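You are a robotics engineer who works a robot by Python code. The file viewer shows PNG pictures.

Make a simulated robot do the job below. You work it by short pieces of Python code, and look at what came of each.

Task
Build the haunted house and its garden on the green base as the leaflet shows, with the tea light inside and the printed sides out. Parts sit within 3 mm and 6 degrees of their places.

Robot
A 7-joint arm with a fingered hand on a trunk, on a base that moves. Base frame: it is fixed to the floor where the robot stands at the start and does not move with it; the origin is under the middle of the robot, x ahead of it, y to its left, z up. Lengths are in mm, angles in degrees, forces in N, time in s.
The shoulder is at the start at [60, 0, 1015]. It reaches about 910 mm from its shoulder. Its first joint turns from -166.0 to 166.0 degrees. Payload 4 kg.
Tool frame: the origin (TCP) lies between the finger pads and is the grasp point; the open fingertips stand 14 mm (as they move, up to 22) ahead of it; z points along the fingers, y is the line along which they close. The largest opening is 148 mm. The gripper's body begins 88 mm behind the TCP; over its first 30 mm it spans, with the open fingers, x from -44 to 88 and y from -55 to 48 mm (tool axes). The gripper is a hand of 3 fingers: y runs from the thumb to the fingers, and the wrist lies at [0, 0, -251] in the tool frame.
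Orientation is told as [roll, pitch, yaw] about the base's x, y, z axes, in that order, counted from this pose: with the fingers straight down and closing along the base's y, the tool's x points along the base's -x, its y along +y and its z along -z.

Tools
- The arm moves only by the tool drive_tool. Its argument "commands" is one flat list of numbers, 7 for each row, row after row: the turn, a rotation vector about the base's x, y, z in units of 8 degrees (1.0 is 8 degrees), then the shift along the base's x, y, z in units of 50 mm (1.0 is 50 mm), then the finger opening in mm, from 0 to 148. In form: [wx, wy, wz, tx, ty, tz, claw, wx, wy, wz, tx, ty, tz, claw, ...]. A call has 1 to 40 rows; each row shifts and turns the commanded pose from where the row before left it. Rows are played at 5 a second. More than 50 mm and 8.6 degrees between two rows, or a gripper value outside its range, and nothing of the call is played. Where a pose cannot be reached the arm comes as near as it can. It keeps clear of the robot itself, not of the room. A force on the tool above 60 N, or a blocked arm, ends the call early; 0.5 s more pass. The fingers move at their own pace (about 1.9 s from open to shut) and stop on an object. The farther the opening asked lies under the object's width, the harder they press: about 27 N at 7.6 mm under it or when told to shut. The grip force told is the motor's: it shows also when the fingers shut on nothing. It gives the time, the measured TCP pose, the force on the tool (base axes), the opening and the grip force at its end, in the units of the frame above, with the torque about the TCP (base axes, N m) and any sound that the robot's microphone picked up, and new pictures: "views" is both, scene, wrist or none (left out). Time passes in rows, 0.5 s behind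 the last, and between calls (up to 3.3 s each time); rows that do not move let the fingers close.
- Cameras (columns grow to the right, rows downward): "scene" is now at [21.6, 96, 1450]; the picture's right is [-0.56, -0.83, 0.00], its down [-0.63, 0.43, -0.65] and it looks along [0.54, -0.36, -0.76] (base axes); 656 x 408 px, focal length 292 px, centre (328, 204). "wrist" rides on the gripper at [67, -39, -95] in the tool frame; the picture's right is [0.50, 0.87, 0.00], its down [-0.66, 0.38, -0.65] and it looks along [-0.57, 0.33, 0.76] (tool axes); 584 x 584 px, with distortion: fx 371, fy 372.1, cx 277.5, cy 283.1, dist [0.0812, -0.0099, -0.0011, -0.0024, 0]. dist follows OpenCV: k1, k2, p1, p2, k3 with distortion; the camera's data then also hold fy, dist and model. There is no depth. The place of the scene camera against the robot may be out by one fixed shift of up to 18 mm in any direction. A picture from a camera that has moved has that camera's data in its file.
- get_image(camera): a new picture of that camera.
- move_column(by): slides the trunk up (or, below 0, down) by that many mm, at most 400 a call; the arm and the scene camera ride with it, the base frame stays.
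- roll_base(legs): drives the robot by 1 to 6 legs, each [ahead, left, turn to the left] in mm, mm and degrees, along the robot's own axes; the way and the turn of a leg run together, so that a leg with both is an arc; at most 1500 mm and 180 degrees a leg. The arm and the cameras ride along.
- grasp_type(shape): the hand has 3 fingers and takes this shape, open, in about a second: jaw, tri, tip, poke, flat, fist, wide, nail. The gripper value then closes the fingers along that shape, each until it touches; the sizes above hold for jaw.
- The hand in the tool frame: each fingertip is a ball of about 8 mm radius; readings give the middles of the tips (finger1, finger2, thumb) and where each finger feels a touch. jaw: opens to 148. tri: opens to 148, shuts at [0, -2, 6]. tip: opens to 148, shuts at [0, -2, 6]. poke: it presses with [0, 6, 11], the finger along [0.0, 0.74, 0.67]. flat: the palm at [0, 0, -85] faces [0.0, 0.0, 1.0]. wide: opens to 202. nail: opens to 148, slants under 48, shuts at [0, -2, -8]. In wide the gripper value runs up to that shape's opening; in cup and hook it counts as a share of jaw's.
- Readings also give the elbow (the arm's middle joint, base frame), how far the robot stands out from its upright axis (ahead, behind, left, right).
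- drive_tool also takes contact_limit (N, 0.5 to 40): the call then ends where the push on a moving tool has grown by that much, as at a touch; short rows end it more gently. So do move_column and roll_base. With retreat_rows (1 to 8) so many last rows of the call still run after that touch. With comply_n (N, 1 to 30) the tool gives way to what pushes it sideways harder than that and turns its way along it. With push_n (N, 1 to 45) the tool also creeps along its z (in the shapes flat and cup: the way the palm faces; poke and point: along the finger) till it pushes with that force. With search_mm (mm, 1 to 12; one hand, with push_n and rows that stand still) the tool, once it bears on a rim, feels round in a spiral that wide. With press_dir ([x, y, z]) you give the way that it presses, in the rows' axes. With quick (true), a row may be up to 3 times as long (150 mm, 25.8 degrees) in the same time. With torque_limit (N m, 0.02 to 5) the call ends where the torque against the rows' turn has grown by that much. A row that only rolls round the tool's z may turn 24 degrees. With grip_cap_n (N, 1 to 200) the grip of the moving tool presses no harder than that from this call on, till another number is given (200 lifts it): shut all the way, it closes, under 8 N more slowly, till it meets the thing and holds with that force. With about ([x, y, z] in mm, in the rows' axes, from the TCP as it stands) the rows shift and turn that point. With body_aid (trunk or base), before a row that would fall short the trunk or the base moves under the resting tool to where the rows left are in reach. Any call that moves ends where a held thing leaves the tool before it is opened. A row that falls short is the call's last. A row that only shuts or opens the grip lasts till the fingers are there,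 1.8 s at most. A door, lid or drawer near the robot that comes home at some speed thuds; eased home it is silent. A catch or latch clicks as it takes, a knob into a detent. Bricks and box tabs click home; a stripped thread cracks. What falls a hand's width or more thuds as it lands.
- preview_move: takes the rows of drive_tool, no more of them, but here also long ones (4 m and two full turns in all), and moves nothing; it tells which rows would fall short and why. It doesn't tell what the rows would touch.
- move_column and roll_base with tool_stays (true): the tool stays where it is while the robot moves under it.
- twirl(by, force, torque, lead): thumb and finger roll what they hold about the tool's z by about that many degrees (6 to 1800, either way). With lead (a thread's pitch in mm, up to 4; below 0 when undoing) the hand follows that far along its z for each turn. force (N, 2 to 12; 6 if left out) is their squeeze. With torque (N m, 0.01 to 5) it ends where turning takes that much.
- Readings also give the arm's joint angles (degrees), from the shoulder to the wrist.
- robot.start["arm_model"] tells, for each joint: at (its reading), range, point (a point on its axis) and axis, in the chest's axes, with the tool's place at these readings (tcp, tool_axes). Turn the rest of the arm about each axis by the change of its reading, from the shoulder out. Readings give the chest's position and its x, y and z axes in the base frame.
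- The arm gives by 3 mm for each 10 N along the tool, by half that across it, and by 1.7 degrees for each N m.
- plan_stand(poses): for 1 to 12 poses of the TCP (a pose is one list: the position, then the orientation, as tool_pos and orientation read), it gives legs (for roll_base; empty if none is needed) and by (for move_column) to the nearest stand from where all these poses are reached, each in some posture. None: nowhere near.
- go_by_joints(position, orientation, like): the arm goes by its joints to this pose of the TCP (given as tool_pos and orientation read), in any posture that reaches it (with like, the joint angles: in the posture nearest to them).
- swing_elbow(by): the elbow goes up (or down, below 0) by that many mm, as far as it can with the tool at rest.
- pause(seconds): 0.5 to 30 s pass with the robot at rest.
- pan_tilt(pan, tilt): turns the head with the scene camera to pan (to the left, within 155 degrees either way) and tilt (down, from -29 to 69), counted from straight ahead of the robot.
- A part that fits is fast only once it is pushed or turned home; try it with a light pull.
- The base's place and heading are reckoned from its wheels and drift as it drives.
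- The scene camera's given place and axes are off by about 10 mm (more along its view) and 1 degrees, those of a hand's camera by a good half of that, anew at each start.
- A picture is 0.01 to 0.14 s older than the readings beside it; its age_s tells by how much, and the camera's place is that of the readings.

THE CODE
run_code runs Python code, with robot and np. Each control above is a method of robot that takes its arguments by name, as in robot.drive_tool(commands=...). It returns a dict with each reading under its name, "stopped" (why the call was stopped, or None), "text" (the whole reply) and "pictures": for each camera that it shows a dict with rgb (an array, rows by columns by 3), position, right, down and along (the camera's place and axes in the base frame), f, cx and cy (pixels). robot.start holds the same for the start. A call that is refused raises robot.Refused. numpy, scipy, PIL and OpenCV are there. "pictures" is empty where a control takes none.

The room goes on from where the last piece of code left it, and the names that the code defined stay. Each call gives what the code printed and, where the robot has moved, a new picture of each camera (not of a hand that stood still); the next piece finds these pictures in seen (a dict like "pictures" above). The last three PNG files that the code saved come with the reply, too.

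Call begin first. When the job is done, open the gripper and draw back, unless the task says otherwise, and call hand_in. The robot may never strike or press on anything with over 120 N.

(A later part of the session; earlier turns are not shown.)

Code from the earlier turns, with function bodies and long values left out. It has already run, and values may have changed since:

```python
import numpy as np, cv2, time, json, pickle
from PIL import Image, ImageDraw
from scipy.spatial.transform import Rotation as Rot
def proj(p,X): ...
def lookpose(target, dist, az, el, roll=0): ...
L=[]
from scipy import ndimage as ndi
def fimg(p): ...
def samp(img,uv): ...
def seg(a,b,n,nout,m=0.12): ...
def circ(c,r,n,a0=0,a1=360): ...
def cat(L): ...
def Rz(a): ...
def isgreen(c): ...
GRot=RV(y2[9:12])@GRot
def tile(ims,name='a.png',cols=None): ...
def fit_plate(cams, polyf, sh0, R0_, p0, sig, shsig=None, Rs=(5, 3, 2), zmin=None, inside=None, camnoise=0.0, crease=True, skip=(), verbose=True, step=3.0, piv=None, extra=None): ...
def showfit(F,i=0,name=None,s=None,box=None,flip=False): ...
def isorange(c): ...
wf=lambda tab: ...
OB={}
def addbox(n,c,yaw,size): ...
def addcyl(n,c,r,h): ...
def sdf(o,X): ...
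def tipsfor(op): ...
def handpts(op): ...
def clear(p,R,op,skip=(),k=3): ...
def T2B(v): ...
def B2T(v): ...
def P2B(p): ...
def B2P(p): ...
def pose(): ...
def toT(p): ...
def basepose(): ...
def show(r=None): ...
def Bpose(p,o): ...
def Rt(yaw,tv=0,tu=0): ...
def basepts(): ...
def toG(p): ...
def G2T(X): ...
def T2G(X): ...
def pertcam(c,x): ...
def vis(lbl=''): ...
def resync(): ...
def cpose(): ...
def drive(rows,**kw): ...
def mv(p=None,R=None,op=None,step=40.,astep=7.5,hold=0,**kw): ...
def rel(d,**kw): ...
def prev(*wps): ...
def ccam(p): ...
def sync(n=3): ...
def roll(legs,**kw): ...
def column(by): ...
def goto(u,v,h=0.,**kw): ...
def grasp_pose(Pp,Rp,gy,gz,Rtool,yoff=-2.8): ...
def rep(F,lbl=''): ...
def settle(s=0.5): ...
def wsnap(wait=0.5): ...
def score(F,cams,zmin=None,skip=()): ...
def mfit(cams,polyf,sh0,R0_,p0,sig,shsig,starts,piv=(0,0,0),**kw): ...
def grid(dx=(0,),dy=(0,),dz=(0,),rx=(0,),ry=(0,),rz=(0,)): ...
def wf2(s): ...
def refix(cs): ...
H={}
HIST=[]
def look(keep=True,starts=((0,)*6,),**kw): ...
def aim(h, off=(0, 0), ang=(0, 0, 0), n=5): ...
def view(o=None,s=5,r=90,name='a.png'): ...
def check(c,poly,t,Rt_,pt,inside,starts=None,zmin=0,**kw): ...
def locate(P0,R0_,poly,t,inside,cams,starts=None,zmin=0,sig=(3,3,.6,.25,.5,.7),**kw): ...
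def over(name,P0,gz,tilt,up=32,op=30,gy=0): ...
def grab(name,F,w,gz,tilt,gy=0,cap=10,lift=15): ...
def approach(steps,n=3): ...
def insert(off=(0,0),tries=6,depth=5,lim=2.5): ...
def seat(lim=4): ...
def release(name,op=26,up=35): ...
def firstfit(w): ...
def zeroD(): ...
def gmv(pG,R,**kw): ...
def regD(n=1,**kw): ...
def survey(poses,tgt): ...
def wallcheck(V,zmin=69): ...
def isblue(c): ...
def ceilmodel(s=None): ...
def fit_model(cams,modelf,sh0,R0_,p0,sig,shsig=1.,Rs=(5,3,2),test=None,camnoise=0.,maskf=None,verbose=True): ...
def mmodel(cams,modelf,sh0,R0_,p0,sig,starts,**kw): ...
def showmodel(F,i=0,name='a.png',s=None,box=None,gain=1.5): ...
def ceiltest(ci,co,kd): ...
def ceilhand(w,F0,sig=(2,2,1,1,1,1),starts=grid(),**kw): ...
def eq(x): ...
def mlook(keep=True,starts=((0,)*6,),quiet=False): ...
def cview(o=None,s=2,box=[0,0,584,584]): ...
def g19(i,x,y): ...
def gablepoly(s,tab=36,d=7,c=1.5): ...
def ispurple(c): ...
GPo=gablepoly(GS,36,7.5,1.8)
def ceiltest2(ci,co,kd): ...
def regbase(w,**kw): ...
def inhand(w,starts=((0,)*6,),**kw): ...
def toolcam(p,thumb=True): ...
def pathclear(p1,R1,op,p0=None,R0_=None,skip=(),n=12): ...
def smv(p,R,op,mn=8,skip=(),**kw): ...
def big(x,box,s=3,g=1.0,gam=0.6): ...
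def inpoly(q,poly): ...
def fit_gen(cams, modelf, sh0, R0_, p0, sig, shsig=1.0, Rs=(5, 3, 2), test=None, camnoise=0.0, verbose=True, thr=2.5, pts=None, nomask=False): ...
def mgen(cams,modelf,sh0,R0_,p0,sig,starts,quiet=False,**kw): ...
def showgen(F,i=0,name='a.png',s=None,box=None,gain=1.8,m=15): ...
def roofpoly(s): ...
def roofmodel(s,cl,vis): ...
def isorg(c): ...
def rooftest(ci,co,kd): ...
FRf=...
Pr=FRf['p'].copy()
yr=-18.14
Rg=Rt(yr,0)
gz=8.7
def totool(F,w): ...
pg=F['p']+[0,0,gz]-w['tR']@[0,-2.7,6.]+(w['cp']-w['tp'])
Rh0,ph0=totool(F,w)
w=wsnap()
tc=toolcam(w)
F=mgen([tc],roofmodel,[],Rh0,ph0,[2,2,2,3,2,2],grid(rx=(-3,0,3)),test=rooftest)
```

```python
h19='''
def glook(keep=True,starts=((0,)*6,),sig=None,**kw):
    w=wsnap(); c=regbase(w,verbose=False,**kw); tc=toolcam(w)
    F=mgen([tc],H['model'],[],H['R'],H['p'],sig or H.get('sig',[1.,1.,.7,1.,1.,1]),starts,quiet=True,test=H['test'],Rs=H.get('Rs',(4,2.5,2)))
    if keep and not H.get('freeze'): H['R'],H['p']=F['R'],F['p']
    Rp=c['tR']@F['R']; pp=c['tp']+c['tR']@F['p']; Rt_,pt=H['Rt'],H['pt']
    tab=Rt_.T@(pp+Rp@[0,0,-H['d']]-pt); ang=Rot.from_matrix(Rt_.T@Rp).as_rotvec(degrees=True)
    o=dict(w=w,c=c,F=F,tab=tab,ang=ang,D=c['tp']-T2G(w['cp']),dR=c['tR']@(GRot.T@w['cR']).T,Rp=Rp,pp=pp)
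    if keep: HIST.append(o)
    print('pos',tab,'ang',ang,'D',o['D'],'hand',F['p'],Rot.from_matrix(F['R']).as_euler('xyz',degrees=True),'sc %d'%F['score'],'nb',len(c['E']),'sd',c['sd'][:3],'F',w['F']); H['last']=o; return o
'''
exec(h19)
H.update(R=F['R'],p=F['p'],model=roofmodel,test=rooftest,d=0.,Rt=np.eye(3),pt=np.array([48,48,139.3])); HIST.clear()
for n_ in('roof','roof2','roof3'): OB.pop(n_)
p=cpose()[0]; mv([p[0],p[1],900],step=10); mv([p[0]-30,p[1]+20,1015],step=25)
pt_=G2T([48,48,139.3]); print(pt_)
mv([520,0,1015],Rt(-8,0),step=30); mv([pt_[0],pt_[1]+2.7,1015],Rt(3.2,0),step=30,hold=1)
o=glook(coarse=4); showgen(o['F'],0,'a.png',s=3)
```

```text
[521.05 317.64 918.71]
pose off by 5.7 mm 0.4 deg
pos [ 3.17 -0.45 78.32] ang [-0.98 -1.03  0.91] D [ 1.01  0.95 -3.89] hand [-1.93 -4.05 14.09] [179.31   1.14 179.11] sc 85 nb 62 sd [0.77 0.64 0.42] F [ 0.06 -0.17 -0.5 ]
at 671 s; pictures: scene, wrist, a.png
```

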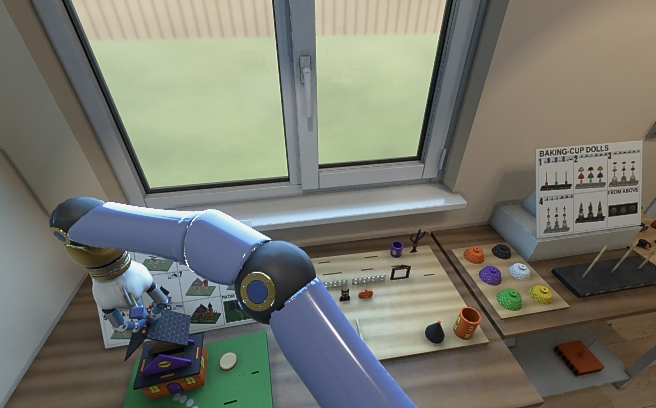

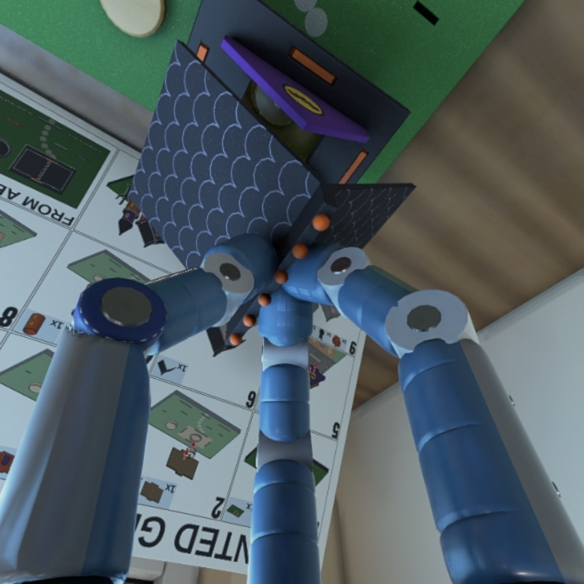

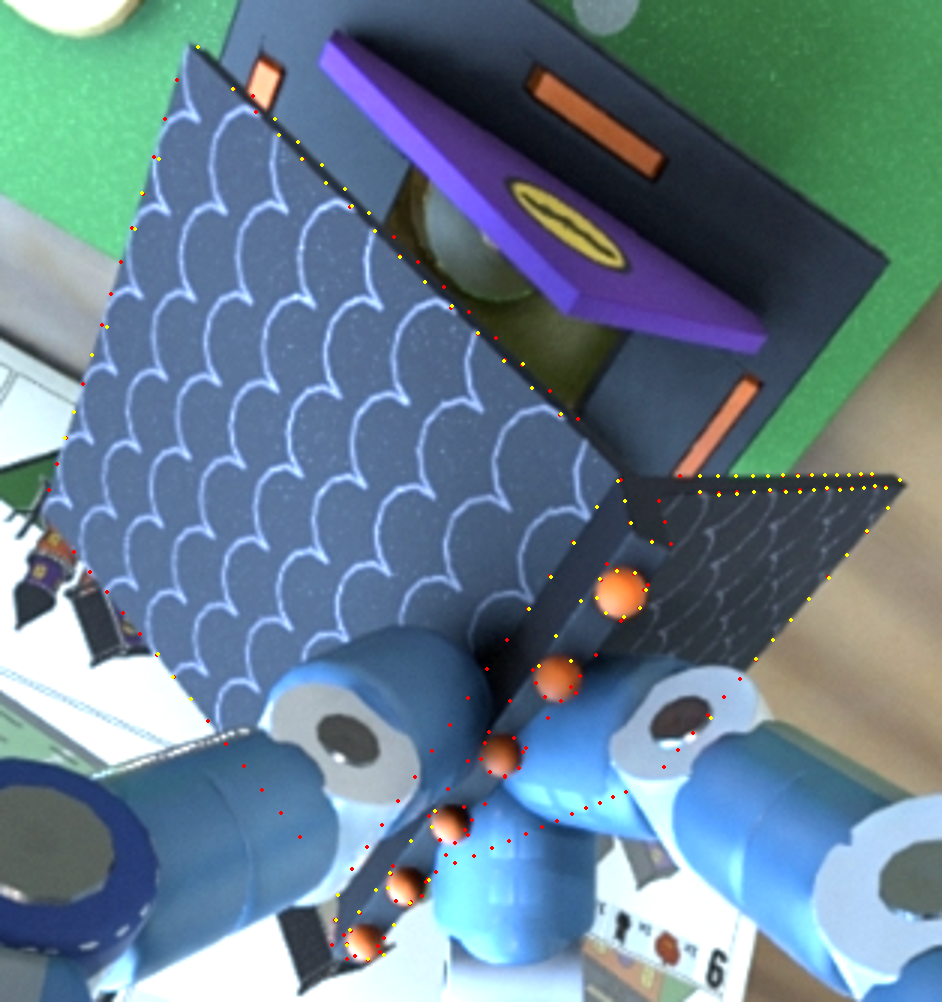

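```python
Fg=check([o['c']],GPo,3.95,np.eye(3),np.array([24,48,77.6]),ispurple)
r=mv(*aim(50),step=10,hold=1,contact_limit=2.5); o=glook(); Fg=check([o['c']],GPo,3.95,np.eye(3),np.array([24,48,77.6]),ispurple)
r=mv(*aim(20,n=2),step=10,hold=1,contact_limit=2.5); o=glook()
```

```text
scores [107, 107, 107] n [117] sd [0.08 0.12 0.43 0.2  0.07 0.06] shape []
  off [-0.13 -0.02  1.69] ang [-0.74  0.25 -0.02]
pose off by 5.2 mm 0.5 deg
pos [-1.22 -1.52 50.1 ] ang [0.16 0.23 0.09] D [-0.16 -0.61 -3.82] hand [-1.93 -4.04 14.04] [179.35   1.14 179.1 ] sc 86 nb 72 sd [0.66 0.53 0.34] F [ 0.1   0.01 -0.29]
scores [78, 78, 63] n [90] sd [0.1  0.11 0.36 0.18 0.07 0.07] shape []
  off [-0.27 -0.02  2.1 ] ang [0.16 0.06 0.11]
pos [-0.68 -0.98 20.98] ang [0.24 0.19 0.03] D [-0.24 -0.89 -2.77] hand [-1.97 -4.   14.14] [179.41   1.19 179.13] sc 85 nb 65 sd [0.58 0.46 0.31] F [ 0.32 -0.2  -0.27]
at 675 s; pictures: scene, wrist
```

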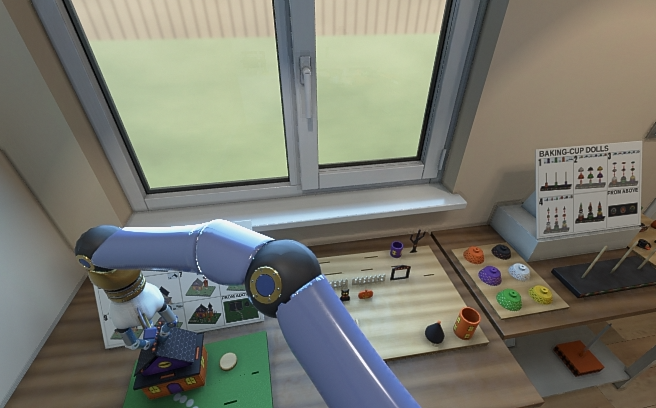

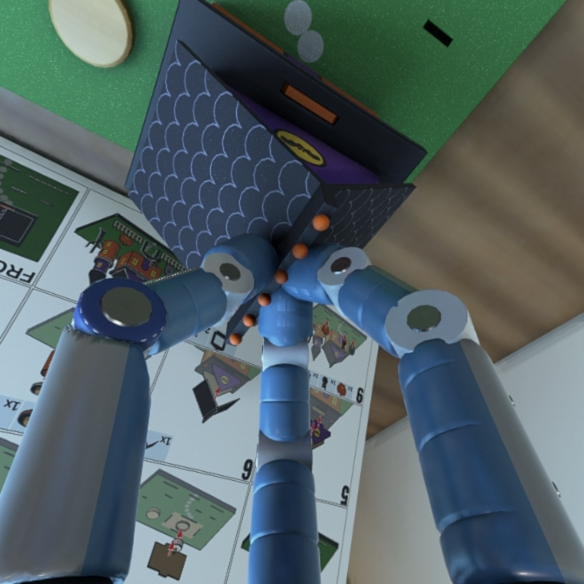

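```python
r=mv(*aim(6,n=2),step=5,hold=1,contact_limit=2.5); o=glook()
p,R=aim(-2.5,n=2); p0=cpose()[0]
if not r['stopped']:
    mv([p[0],p[1],p0[2]],step=3); r=mv(p,step=1,contact_limit=2); show(); o=glook(keep=False)
```

```text
pos [ 0.43 -0.37  6.28] ang [ 0.35 -0.28  0.15] D [ 0.31 -1.14 -3.29] hand [-1.85 -3.99 13.87] [179.73   1.26 178.98] sc 77 nb 64 sd [0.52 0.4  0.29] F [-0.26 -0.09 -0.33]
t 679.2 pos [517.95 322.55 932.7 ] ori [0.8  1.   2.51] F [0.28 0.12 0.8 ] Tq [0.04 0.01 0.  ] open 5.8 grip 14.2 stop stopped in row 7: the force on the tool changed by as much as was asked; the commanded pose now lies on the row's line, as far along as the tool got q [-25.1, 56.4, 45.5, 62.6, -36.7, 74.5, -26.6] ('touch', [None, None, [-0.4, -6.3, 6.5]])
pos [-0.8  -0.32  1.2 ] ang [ 0.18 -0.16  0.09] D [-0.92 -1.42  1.23] hand [-1.9  -4.01 13.94] [179.49   1.05 179.04] sc 68 nb 61 sd [0.52 0.43 0.28] F [ 0.06 -0.13  0.99]
at 680 s; pictures: scene, wrist
```

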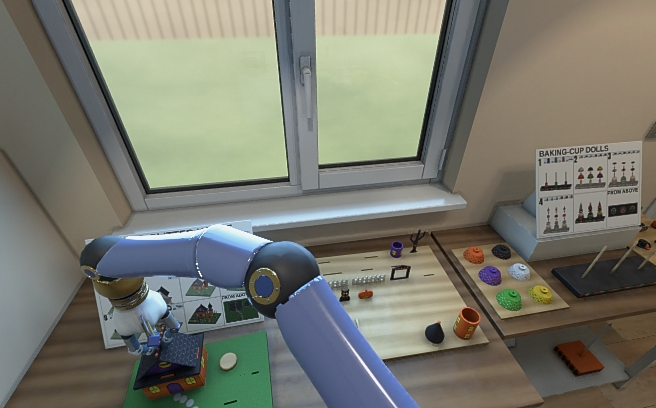

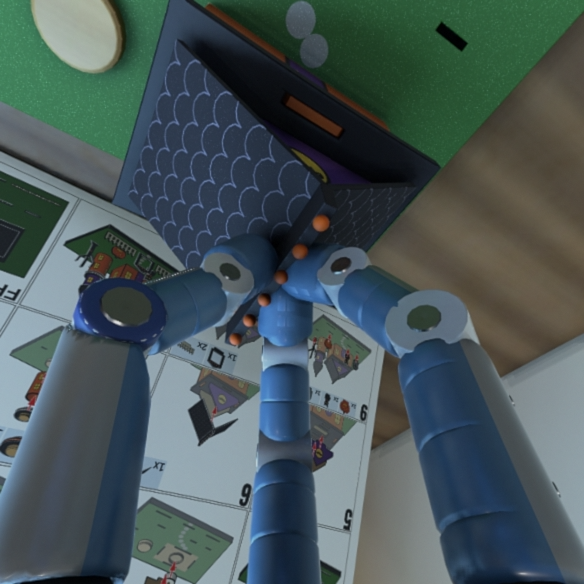

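```python
r=rel([0,0,0],op=24,hold=3); rel([0,0,40],step=8,hold=1); resync()
addbox('hroof1',G2T([48,48,78]),3.22,[72,121,25]);addbox('hroof2',G2T([48,48,78]),3.22,[72,76,45]);addbox('hroof3',G2T([48,48,78]),3.22,[72,36,62]);addbox('hroof4',G2T([48,48,78]),3.22,[72,8,80])
rel([-30,0,30]); mv(op=140,hold=5)
def ssurvey(poses,tG,op=140):
    out=[]
    for d,az,el in poses:
        p,R=lookpose(G2T(tG),d,az,el); smv(p,R,op); w=wsnap(); out.append(regbase(w,coarse=3))
    return out
V=ssurvey([(280,-10,35),(270,50,38)],[48,48,90])
F=mgen(V,roofmodel,[],np.eye(3),[48,48,139.5],[3,2,2,3,2,2],grid(dx=(-1.5,1.5)),test=rooftest)
tile([showgen(F,i,None,s=3,m=60) for i in range(2)],'a.png')
```

```text
reg [ 0.18 -0.33 -0.13  0.03 -0.08  0.05] sd [0.3  0.32 0.21 0.06 0.07 0.03] n [99, 81, 0, 45] med 0.06
reg [ 0.13 -1.1  -1.41  0.14 -0.08 -0.  ] sd [0.3  0.22 0.25 0.05 0.07 0.02] n [92, 80, 0, 58] med 0.06
p [ 47.34  47.27 139.93] rot [0.08 0.04 0.04] sd [0.05 0.04 0.04 0.05 0.06 0.06] shape [] n [116, 126] scores [189, 188]
at 692 s; pictures: scene, wrist, a.png
```

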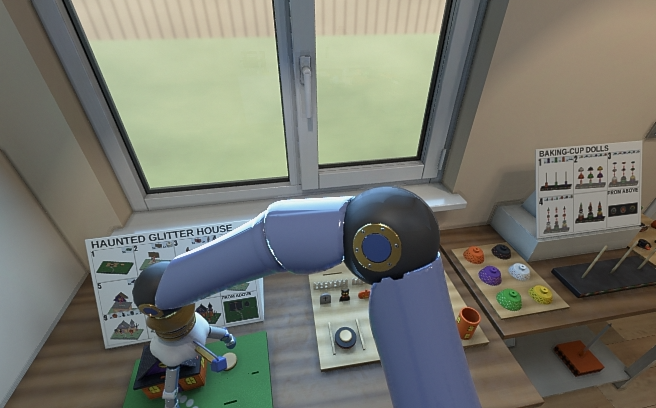

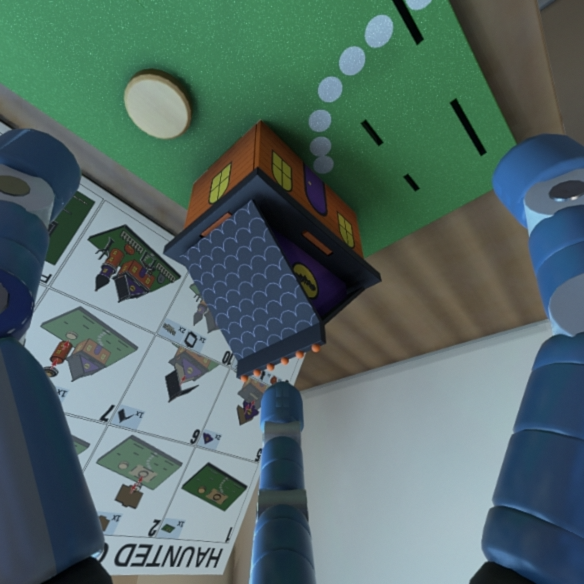

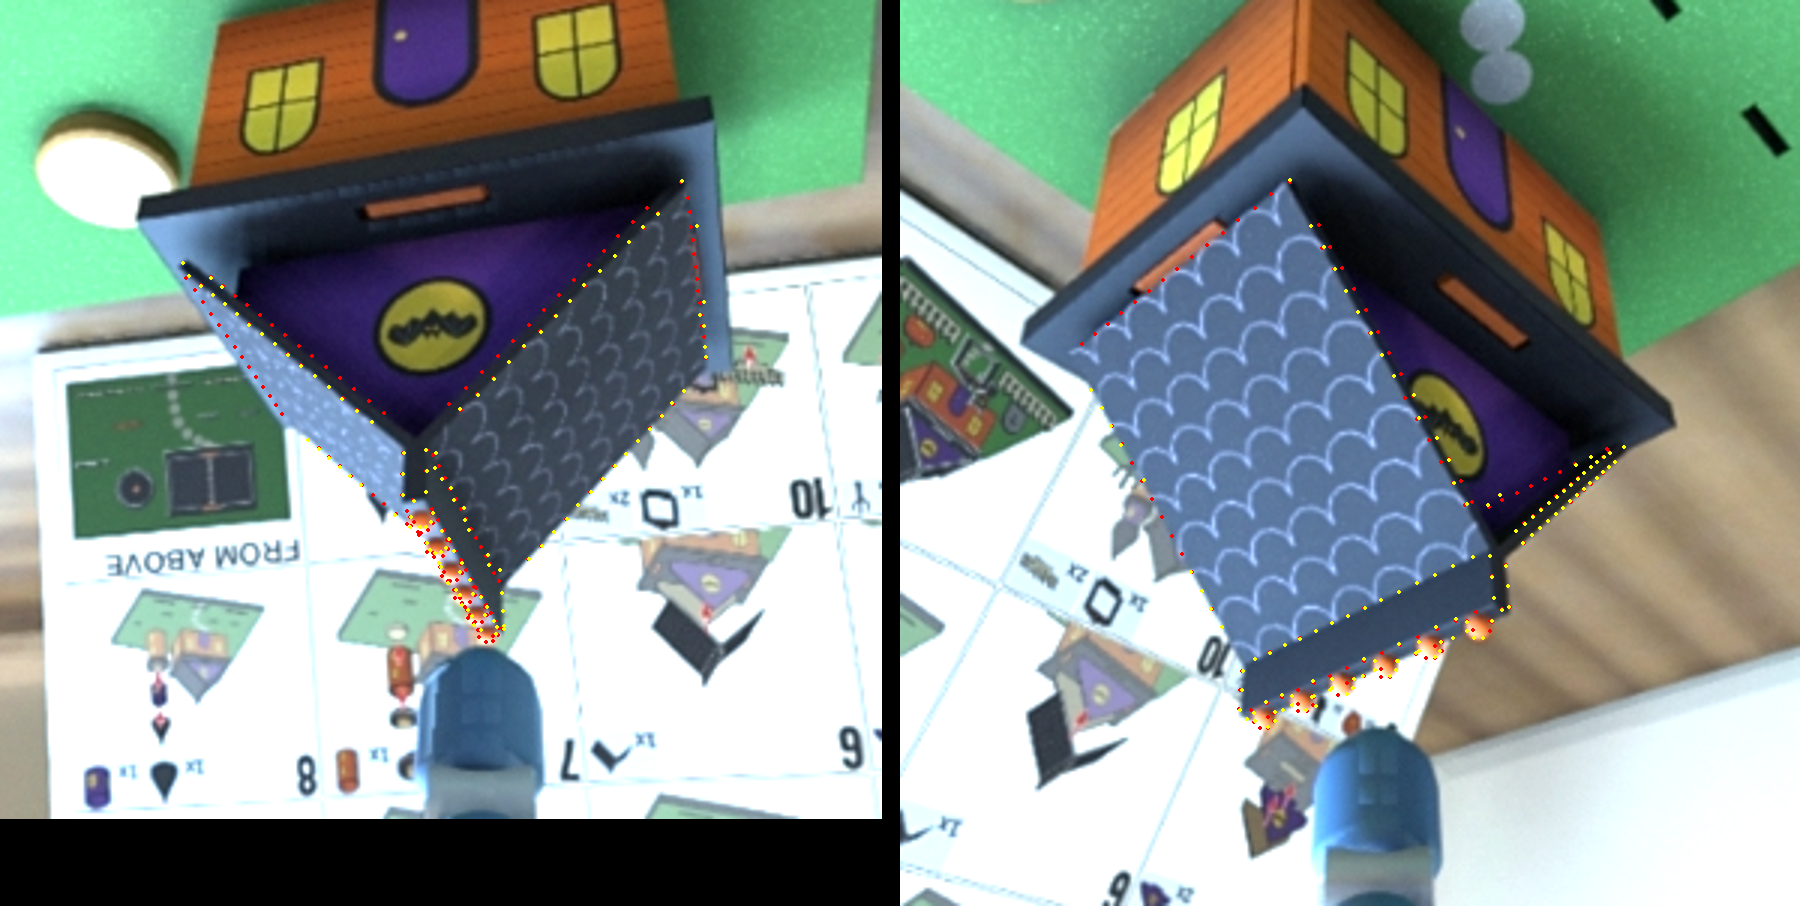

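```python
ims=[big(L[0],(335,105,520,255),6,gam=0.7),big(L[1],(150,95,335,245),6,gam=0.7)]
ims[0].save('a.png'); ims[1].save('b.png')
tile([big(L[0],(330,265,520,420),5,gam=.7),big(L[0],(150,260,340,415),5,gam=.7)],'c.png')
```

```text
at 692 s; pictures: a.png, b.png, c.png
```

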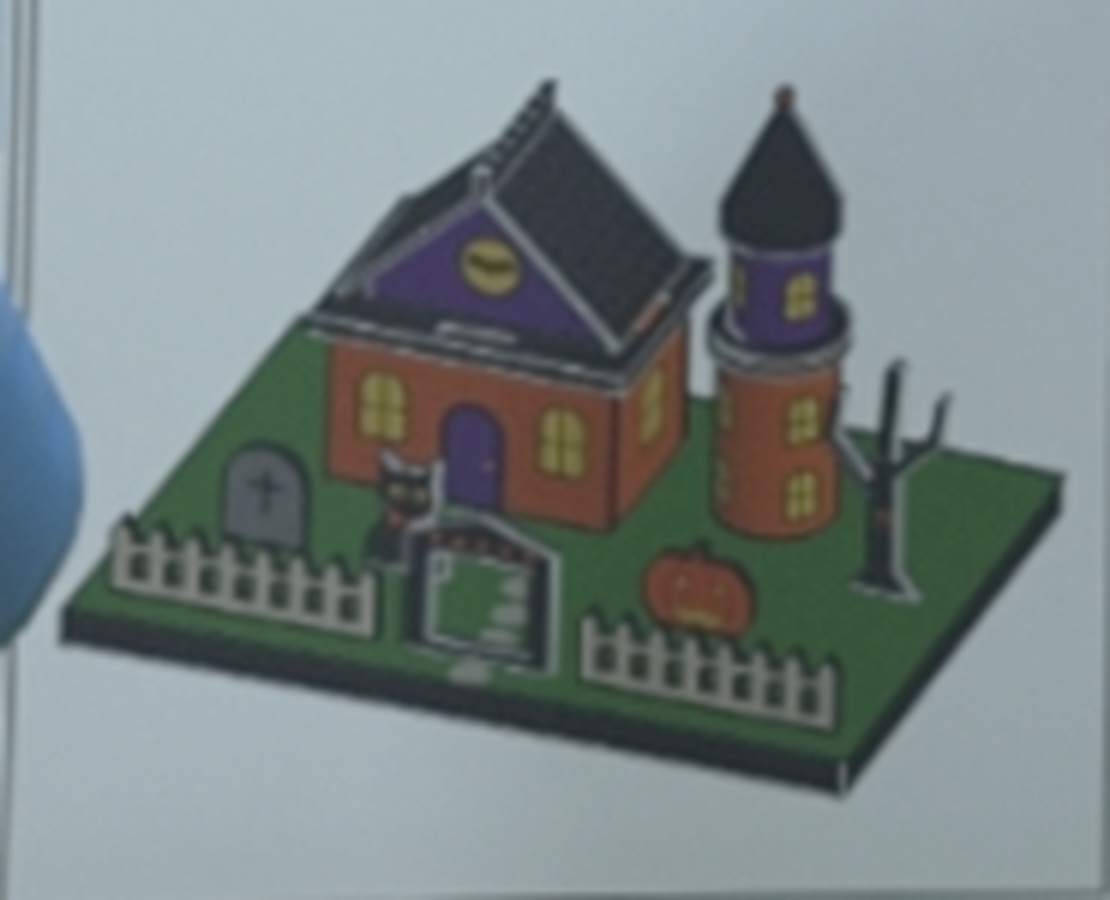

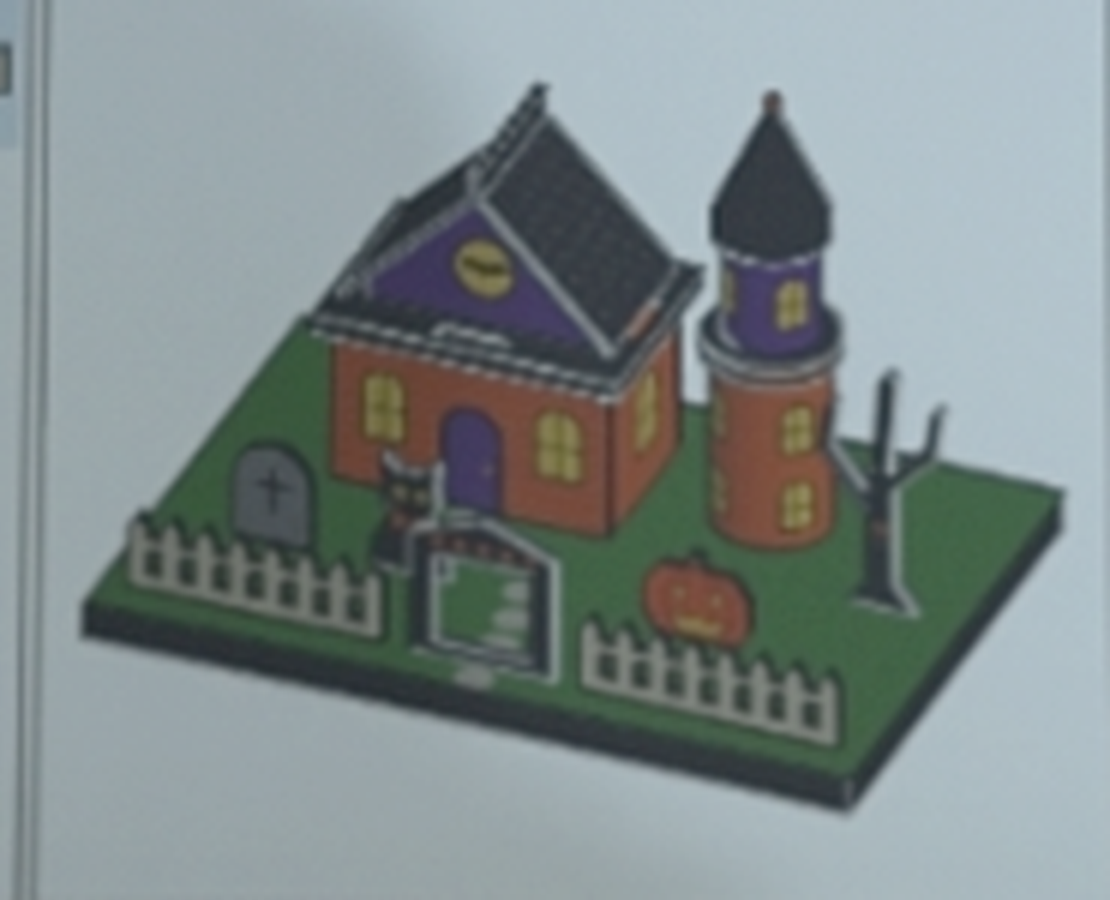

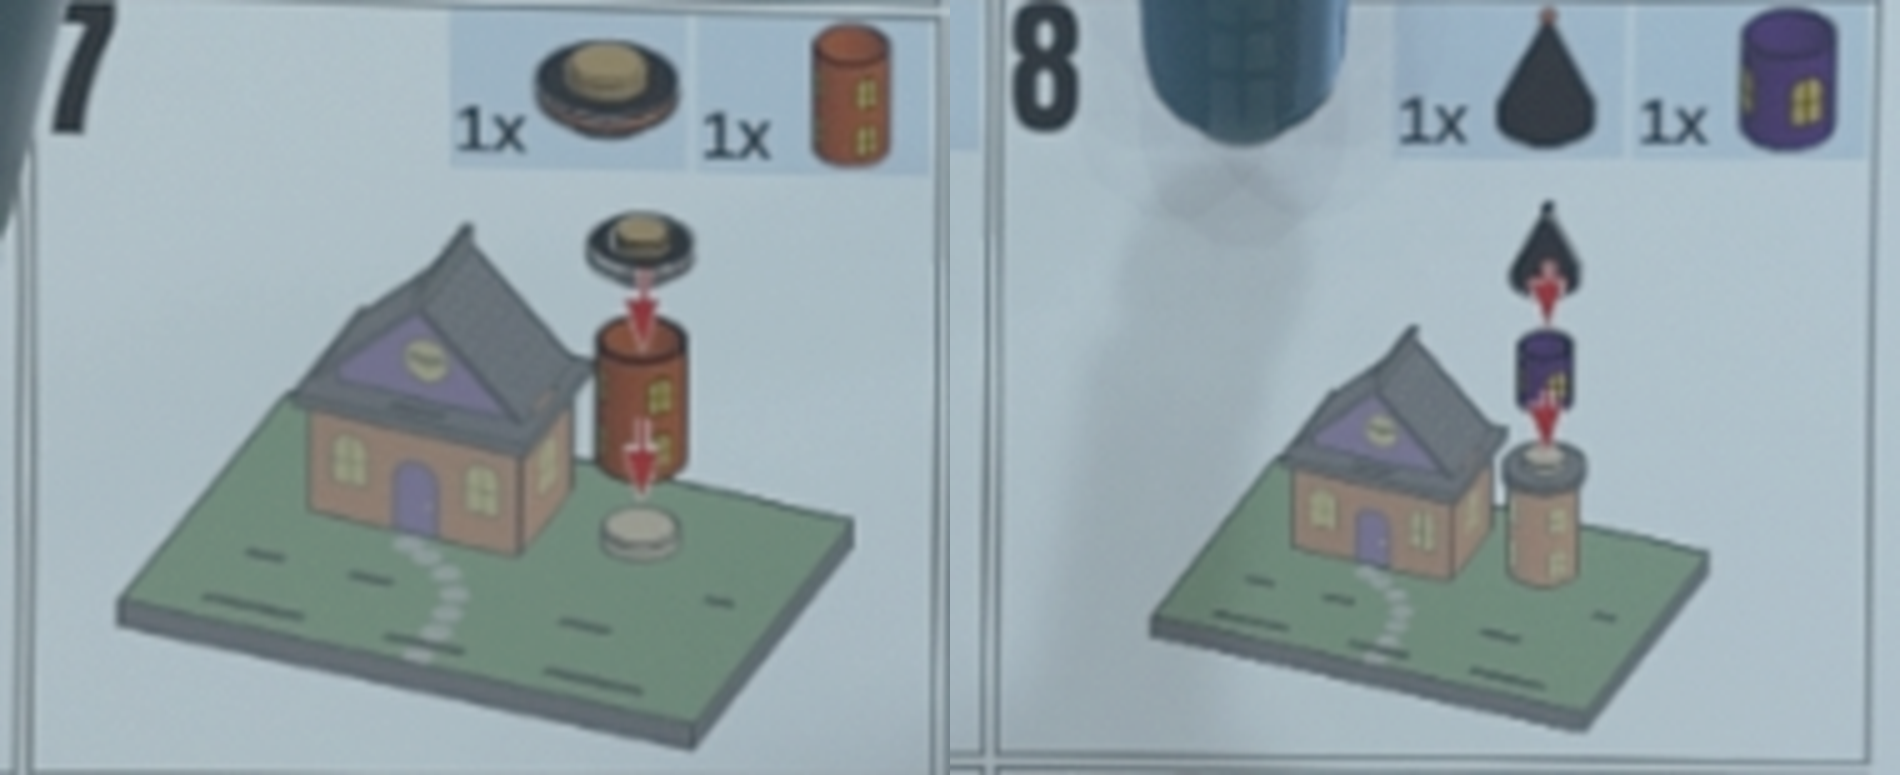

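```python
smv([440,100,1010],Rt(-60,0),140); smv([440,-250,1000],Rt(-60,0),140)
TP=[]
for tg,dist,az,el in [([500,-420,820],260,-75,35),([500,-410,820],270,-25,40),([500,-410,820],270,20,55)]:
    p,R=lookpose(np.array(tg,float),dist,az,el); print(p,prev((p,R)))
    smv(p,R,140); TP.append(wsnap())
for i,x in enumerate(TP): big(x,(110,110,450,450),3,gam=.7).save(f'r{i}.png')
```

```text
[ 475.02 -317.64  895.45] every row is in reach
[ 404.91 -363.05  910.77] every row is in reach
[ 425.03 -434.77  935.12] every row is in reach
at 704 s; pictures: scene, wrist, r0.png, r1.png, r2.png
```

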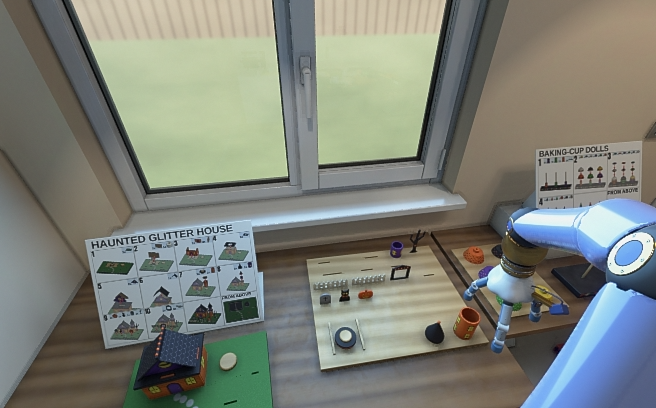

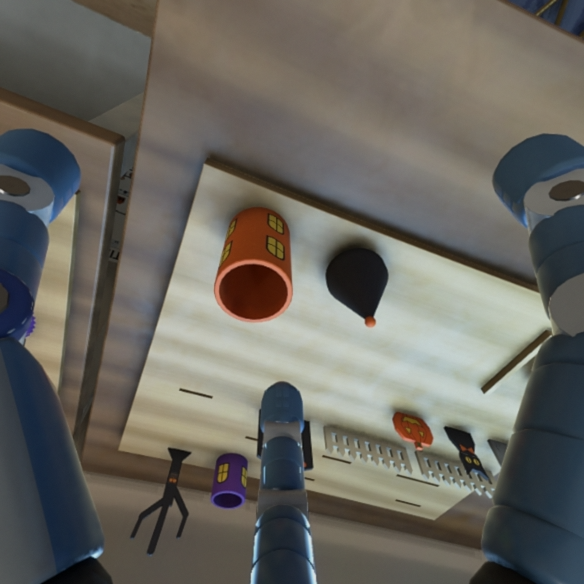

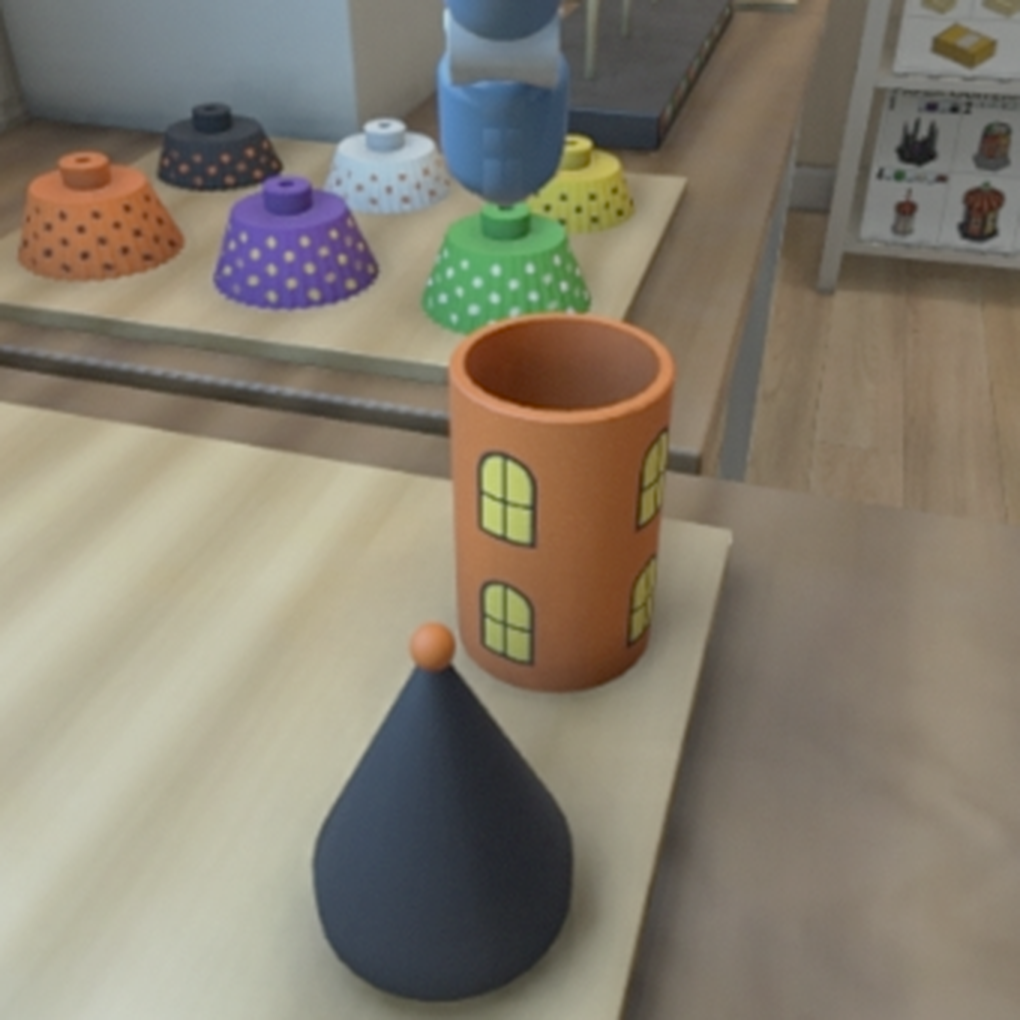

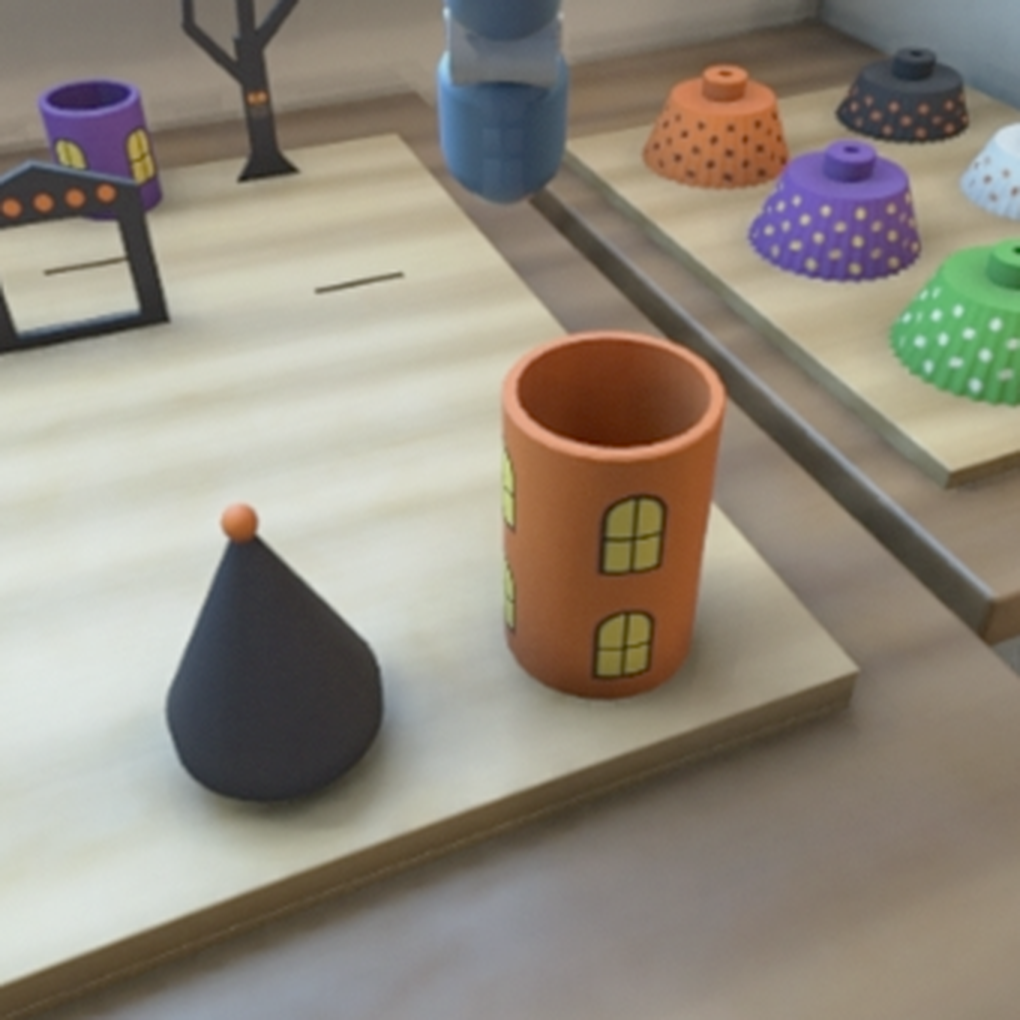

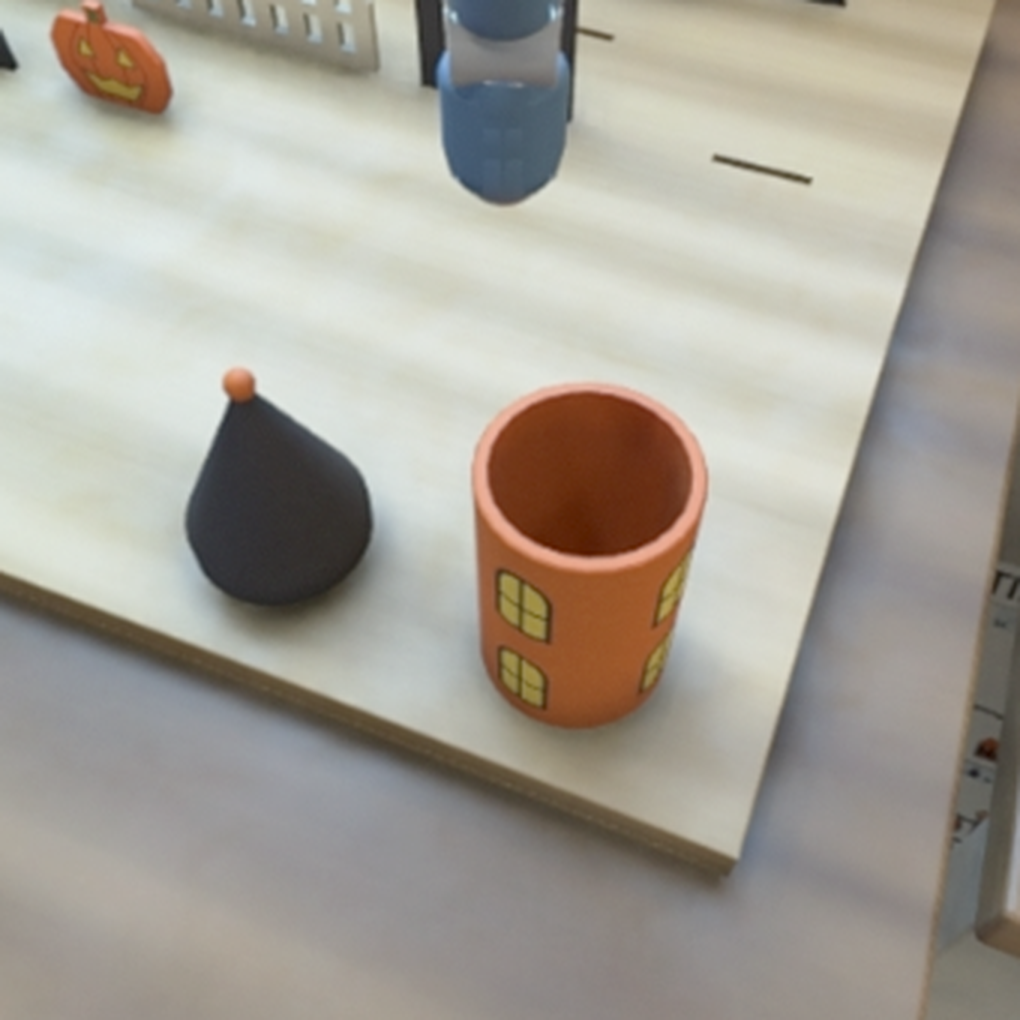

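```python
h20='''
def revedges(P,cl,vis,nc=36,circs=None,sils=None,step=3.,ns=None):
    # P: closed (r,z) profile, anticlockwise (outer wall going up); kd = 10*vertex + (0 silhouette,1 crease) or 100+segment for side lines
    P=np.array(P,float); n=len(P); Ls=[];kd=[];vv=[]; rho=np.hypot(cl[0],cl[1]); ph=np.arctan2(cl[1],cl[0])
    nor=[np.array([(P[(i+1)%n]-P[i])[1],-(P[(i+1)%n]-P[i])[0]])/(np.linalg.norm(P[(i+1)%n]-P[i])+1e-9) for i in range(n)]
    for i in (range(n) if circs is None else circs):
        X,T_,N=circ([0,0,P[i,1]],P[i,0],nc); f=lambda m:N*m[0]+np.array([0,0,m[1]]); d=cl-X; a=(f(nor[i])*d).sum(1)>0; b=(f(nor[i-1])*d).sum(1)>0
        Ls.append((X,T_,f(nor[i]+nor[i-1]))); kd.append(10*i+(a&b)); vv.append(a|b)
    for j,i in enumerate(sils or ()):
        m=nor[i]; cs=(m[0]*P[i,0]-m[1]*(cl[2]-P[i,1]))/(m[0]*rho); k=ns[j] if ns else 12
        for sg in(-1,1):
            t=ph+sg*np.arccos(np.clip(cs,-1,1)); e=np.array([np.cos(t),np.sin(t),0]); A=e*P[i,0]+[0,0,P[i,1]]; B_=e*P[(i+1)%n,0]+[0,0,P[(i+1)%n,1]]
            Ls.append(seg(A,B_,k,e*m[0]+[0,0,m[1]],0.08)); kd.append(np.full(k,100+i)); vv.append(np.full(k,abs(cs)<1))
    X,T_,N=cat(Ls); kd=np.concatenate(kd); v=None
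    if vis:
        d=cl-X; d/=np.linalg.norm(d,axis=1)[:,None]; Q=(X+0.1*N/(np.linalg.norm(N,axis=1)[:,None]+1e-9))[:,None]+d[:,None]*np.arange(0.8,110,0.8)[None,:,None]
        v=np.concatenate(vv)&~inpoly(np.stack([np.hypot(Q[...,0],Q[...,1]),Q[...,2]],-1),P).any(1)
    return X,T_,N,kd,v
def tubemodel_(S,**kw):
    def f(s,cl,vis):
        ro,ri,h=S if len(s)==0 else s
        return revedges([[ro,0],[ro,h],[ri,h],[ri,0]],cl,vis,circs=(0,1,2),sils=(0,),**kw)
    return f
def tubetest_(col):
    return lambda ci,co,kd: np.where((kd%10==1)&(kd<100),col(ci)&col(co),np.where(kd==20,col(ci),col(ci)&~col(co)))
def unwrap(c,R,p,r,z0,z1,res=0.5):
    th=np.radians(np.arange(0,360,1.)); z=np.arange(z1,z0,-res); TH_,Z=np.meshgrid(th,z); N=np.stack([np.cos(TH_),np.sin(TH_),0*Z],-1); X=(N*r+np.stack([0*Z,0*Z,Z],-1))@R.T+p
    d=c['position']-X; cs=((N@R.T)*d).sum(-1)/np.linalg.norm(d,axis=-1); im=samp(fimg(c),proj(c,X.reshape(-1,3)).reshape(X.shape[:2]+(2,))); im[cs<0.15]=0; return im,cs
def isyellow(c): return (c[...,1]>c[...,0]*0.78)&(c[...,2]<c[...,1]*0.7)&(c[...,1]>30)
def winangles(c,R,p,r,z0,z1):
    im,cs=unwrap(c,R,p,r,z0,z1); m=isyellow(im).sum(0).astype(float); k=int(np.argmin(cs.mean(0))); m=np.roll(m,-k); lab,n=ndi.label(ndi.maximum_filter1d(m,5)>0.25*m.max()); out=[]
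    for i in range(1,n+1):
        j=np.where(lab==i)[0]; out.append((round(((j*m[j]).sum()/m[j].sum()+k)%360,1),len(j)-4,round(float(np.roll(cs.mean(0),-k)[j].mean()),2)))
    return out,im
'''
exec(h20)
FO=mgen(TP,tubemodel_(None),[25,21.6,80],np.eye(3),[500,-440,776.3],[4,4,1,.2,.2,.01],grid(dx=(-3,0,3),dy=(-3,0,3)),shsig=[2,2,4],test=tubetest_(isorg),camnoise=0.5,Rs=(7,4,2,2))
tile([showgen(FO,i,None,s=4) for i in range(3)],'a.png')
ims=[]
for c in FO['cams']:
    a,im=winangles(c,np.eye(3),FO['p'],FO['sh'][0],2,FO['sh'][2]-2); print(a); ims.append(im)
Image.fromarray(np.clip(np.concatenate(ims)*1.4,0,255).astype(np.uint8)).resize((1080,900)).save('b.png')
```

```text
p [ 493.31 -428.61  776.36] rot [-0.12  0.09 -0.  ] sd [0.39 0.36 0.53 0.05 0.06 0.01] shape [24.95 21.71 77.32] n [88, 100, 100] scores [253, 191, 92, 53, 45]
[(np.float64(74.0), 33, 0.66), (np.float64(163.2), 25, 0.31)]
[(np.float64(83.6), 15, 0.24), (np.float64(164.0), 29, 0.67)]
[(np.float64(164.4), 28, 0.37), (np.float64(248.9), 15, 0.21)]
at 704 s; pictures: a.png, b.png
```

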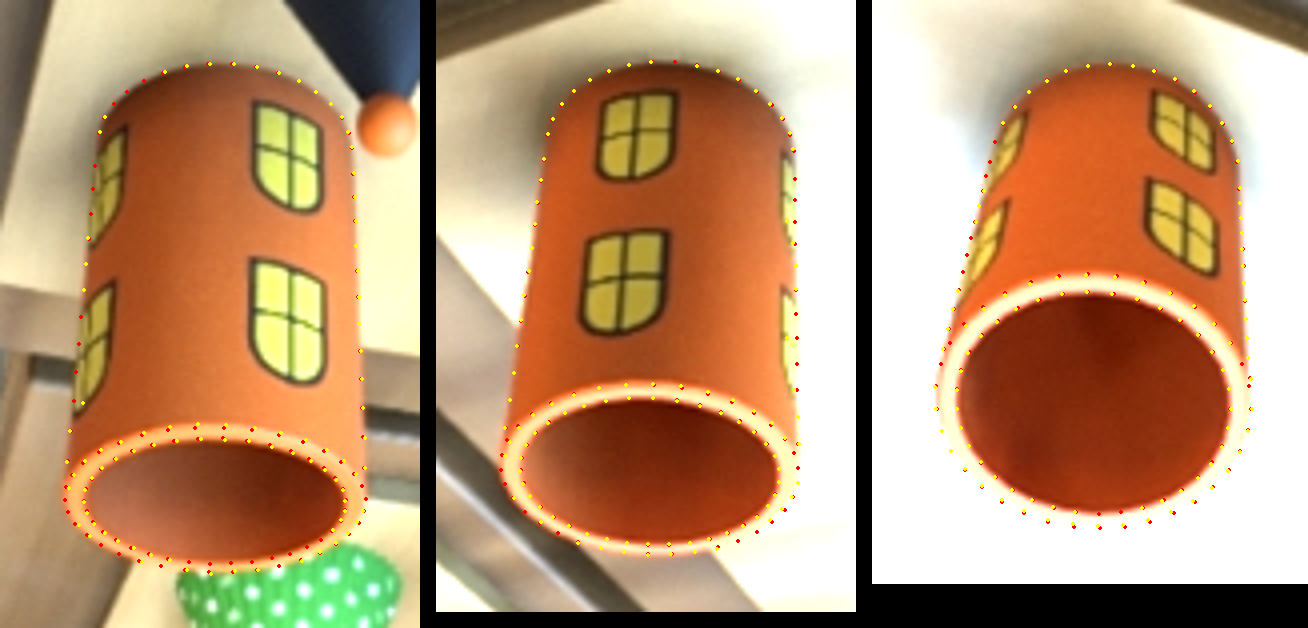

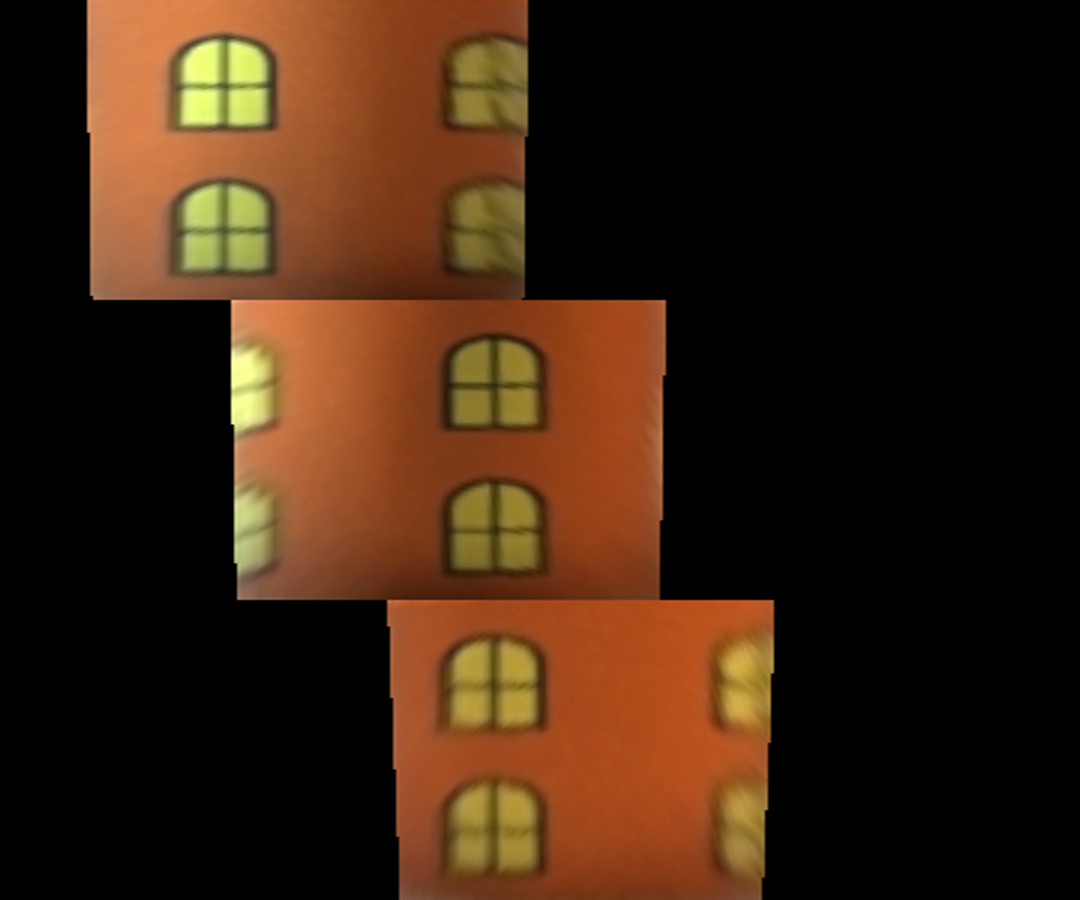

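```python
def bossmodel_(S):
    def f(s,cl,vis):
        r,h,rt,ch=S if len(s)==0 else s
        return revedges([[r,0],[r,h-ch],[rt,h],[0.01,h],[0.01,0]],cl,vis,circs=(0,1,2),sils=(0,),ns=(2,))
    return f
def bosstest(ci,co,kd): return np.where((kd%10==1)&(kd<100),~isgreen(ci)&~isgreen(co)&(ci[:,0]>ci[:,2]),~isgreen(ci)&isgreen(co)&(ci[:,0]>ci[:,2]*.9))
FB=mgen(V,bossmodel_(None),[21.2,10,19.3,2],np.eye(3),[50,-66,0],[2,2,.05,.01,.01,.01],grid(),shsig=1.,test=bosstest)
tile([showgen(FB,i,None,s=7,gain=1) for i in range(2)],'b.png')
SO=np.array([25,21.7,77.5]); PO=FO['p'].copy(); addcyl('tubeO',PO,25,78)
Rg=Rt(-60.5,0); gz=62; pg=PO+[0,0,gz+6]
print(clear(pg,Rg,74,['tubeO']))
smv([450,-420,960],Rg,140); mv(op=74,hold=4); smv(pg+[0,0,42],Rg,74,step=20,hold=1)
w=wsnap()
F=mgen([w],tubemodel_(SO),[],np.eye(3),PO,[2,2,1.5,.2,.2,.01],grid(dx=(-1.5,1.5)),test=tubetest_(isorg))
showgen(F,0,'a.png',s=4); print(w['tp'],w['cp'])
```

```text
p [ 49.91 -66.01  -0.01] rot [-0. -0.  0.] sd [0.08 0.04 0.05 0.01 0.01 0.01] shape [21.13 10.09 19.22  2.09] n [56, 67] scores [108]
[(7.8, 'cone'), (52.9, 'tray'), (179.7, 'gate')]
p [ 493.45 -428.62  776.63] rot [-0.09 -0.08  0.  ] sd [0.07 0.06 0.13 0.05 0.06 0.01] shape [] n [105] scores [81, 81]
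[ 493.96 -426.99  890.32] [ 493.31 -428.61  886.36]
at 710 s; pictures: scene, wrist, b.png, a.png
```

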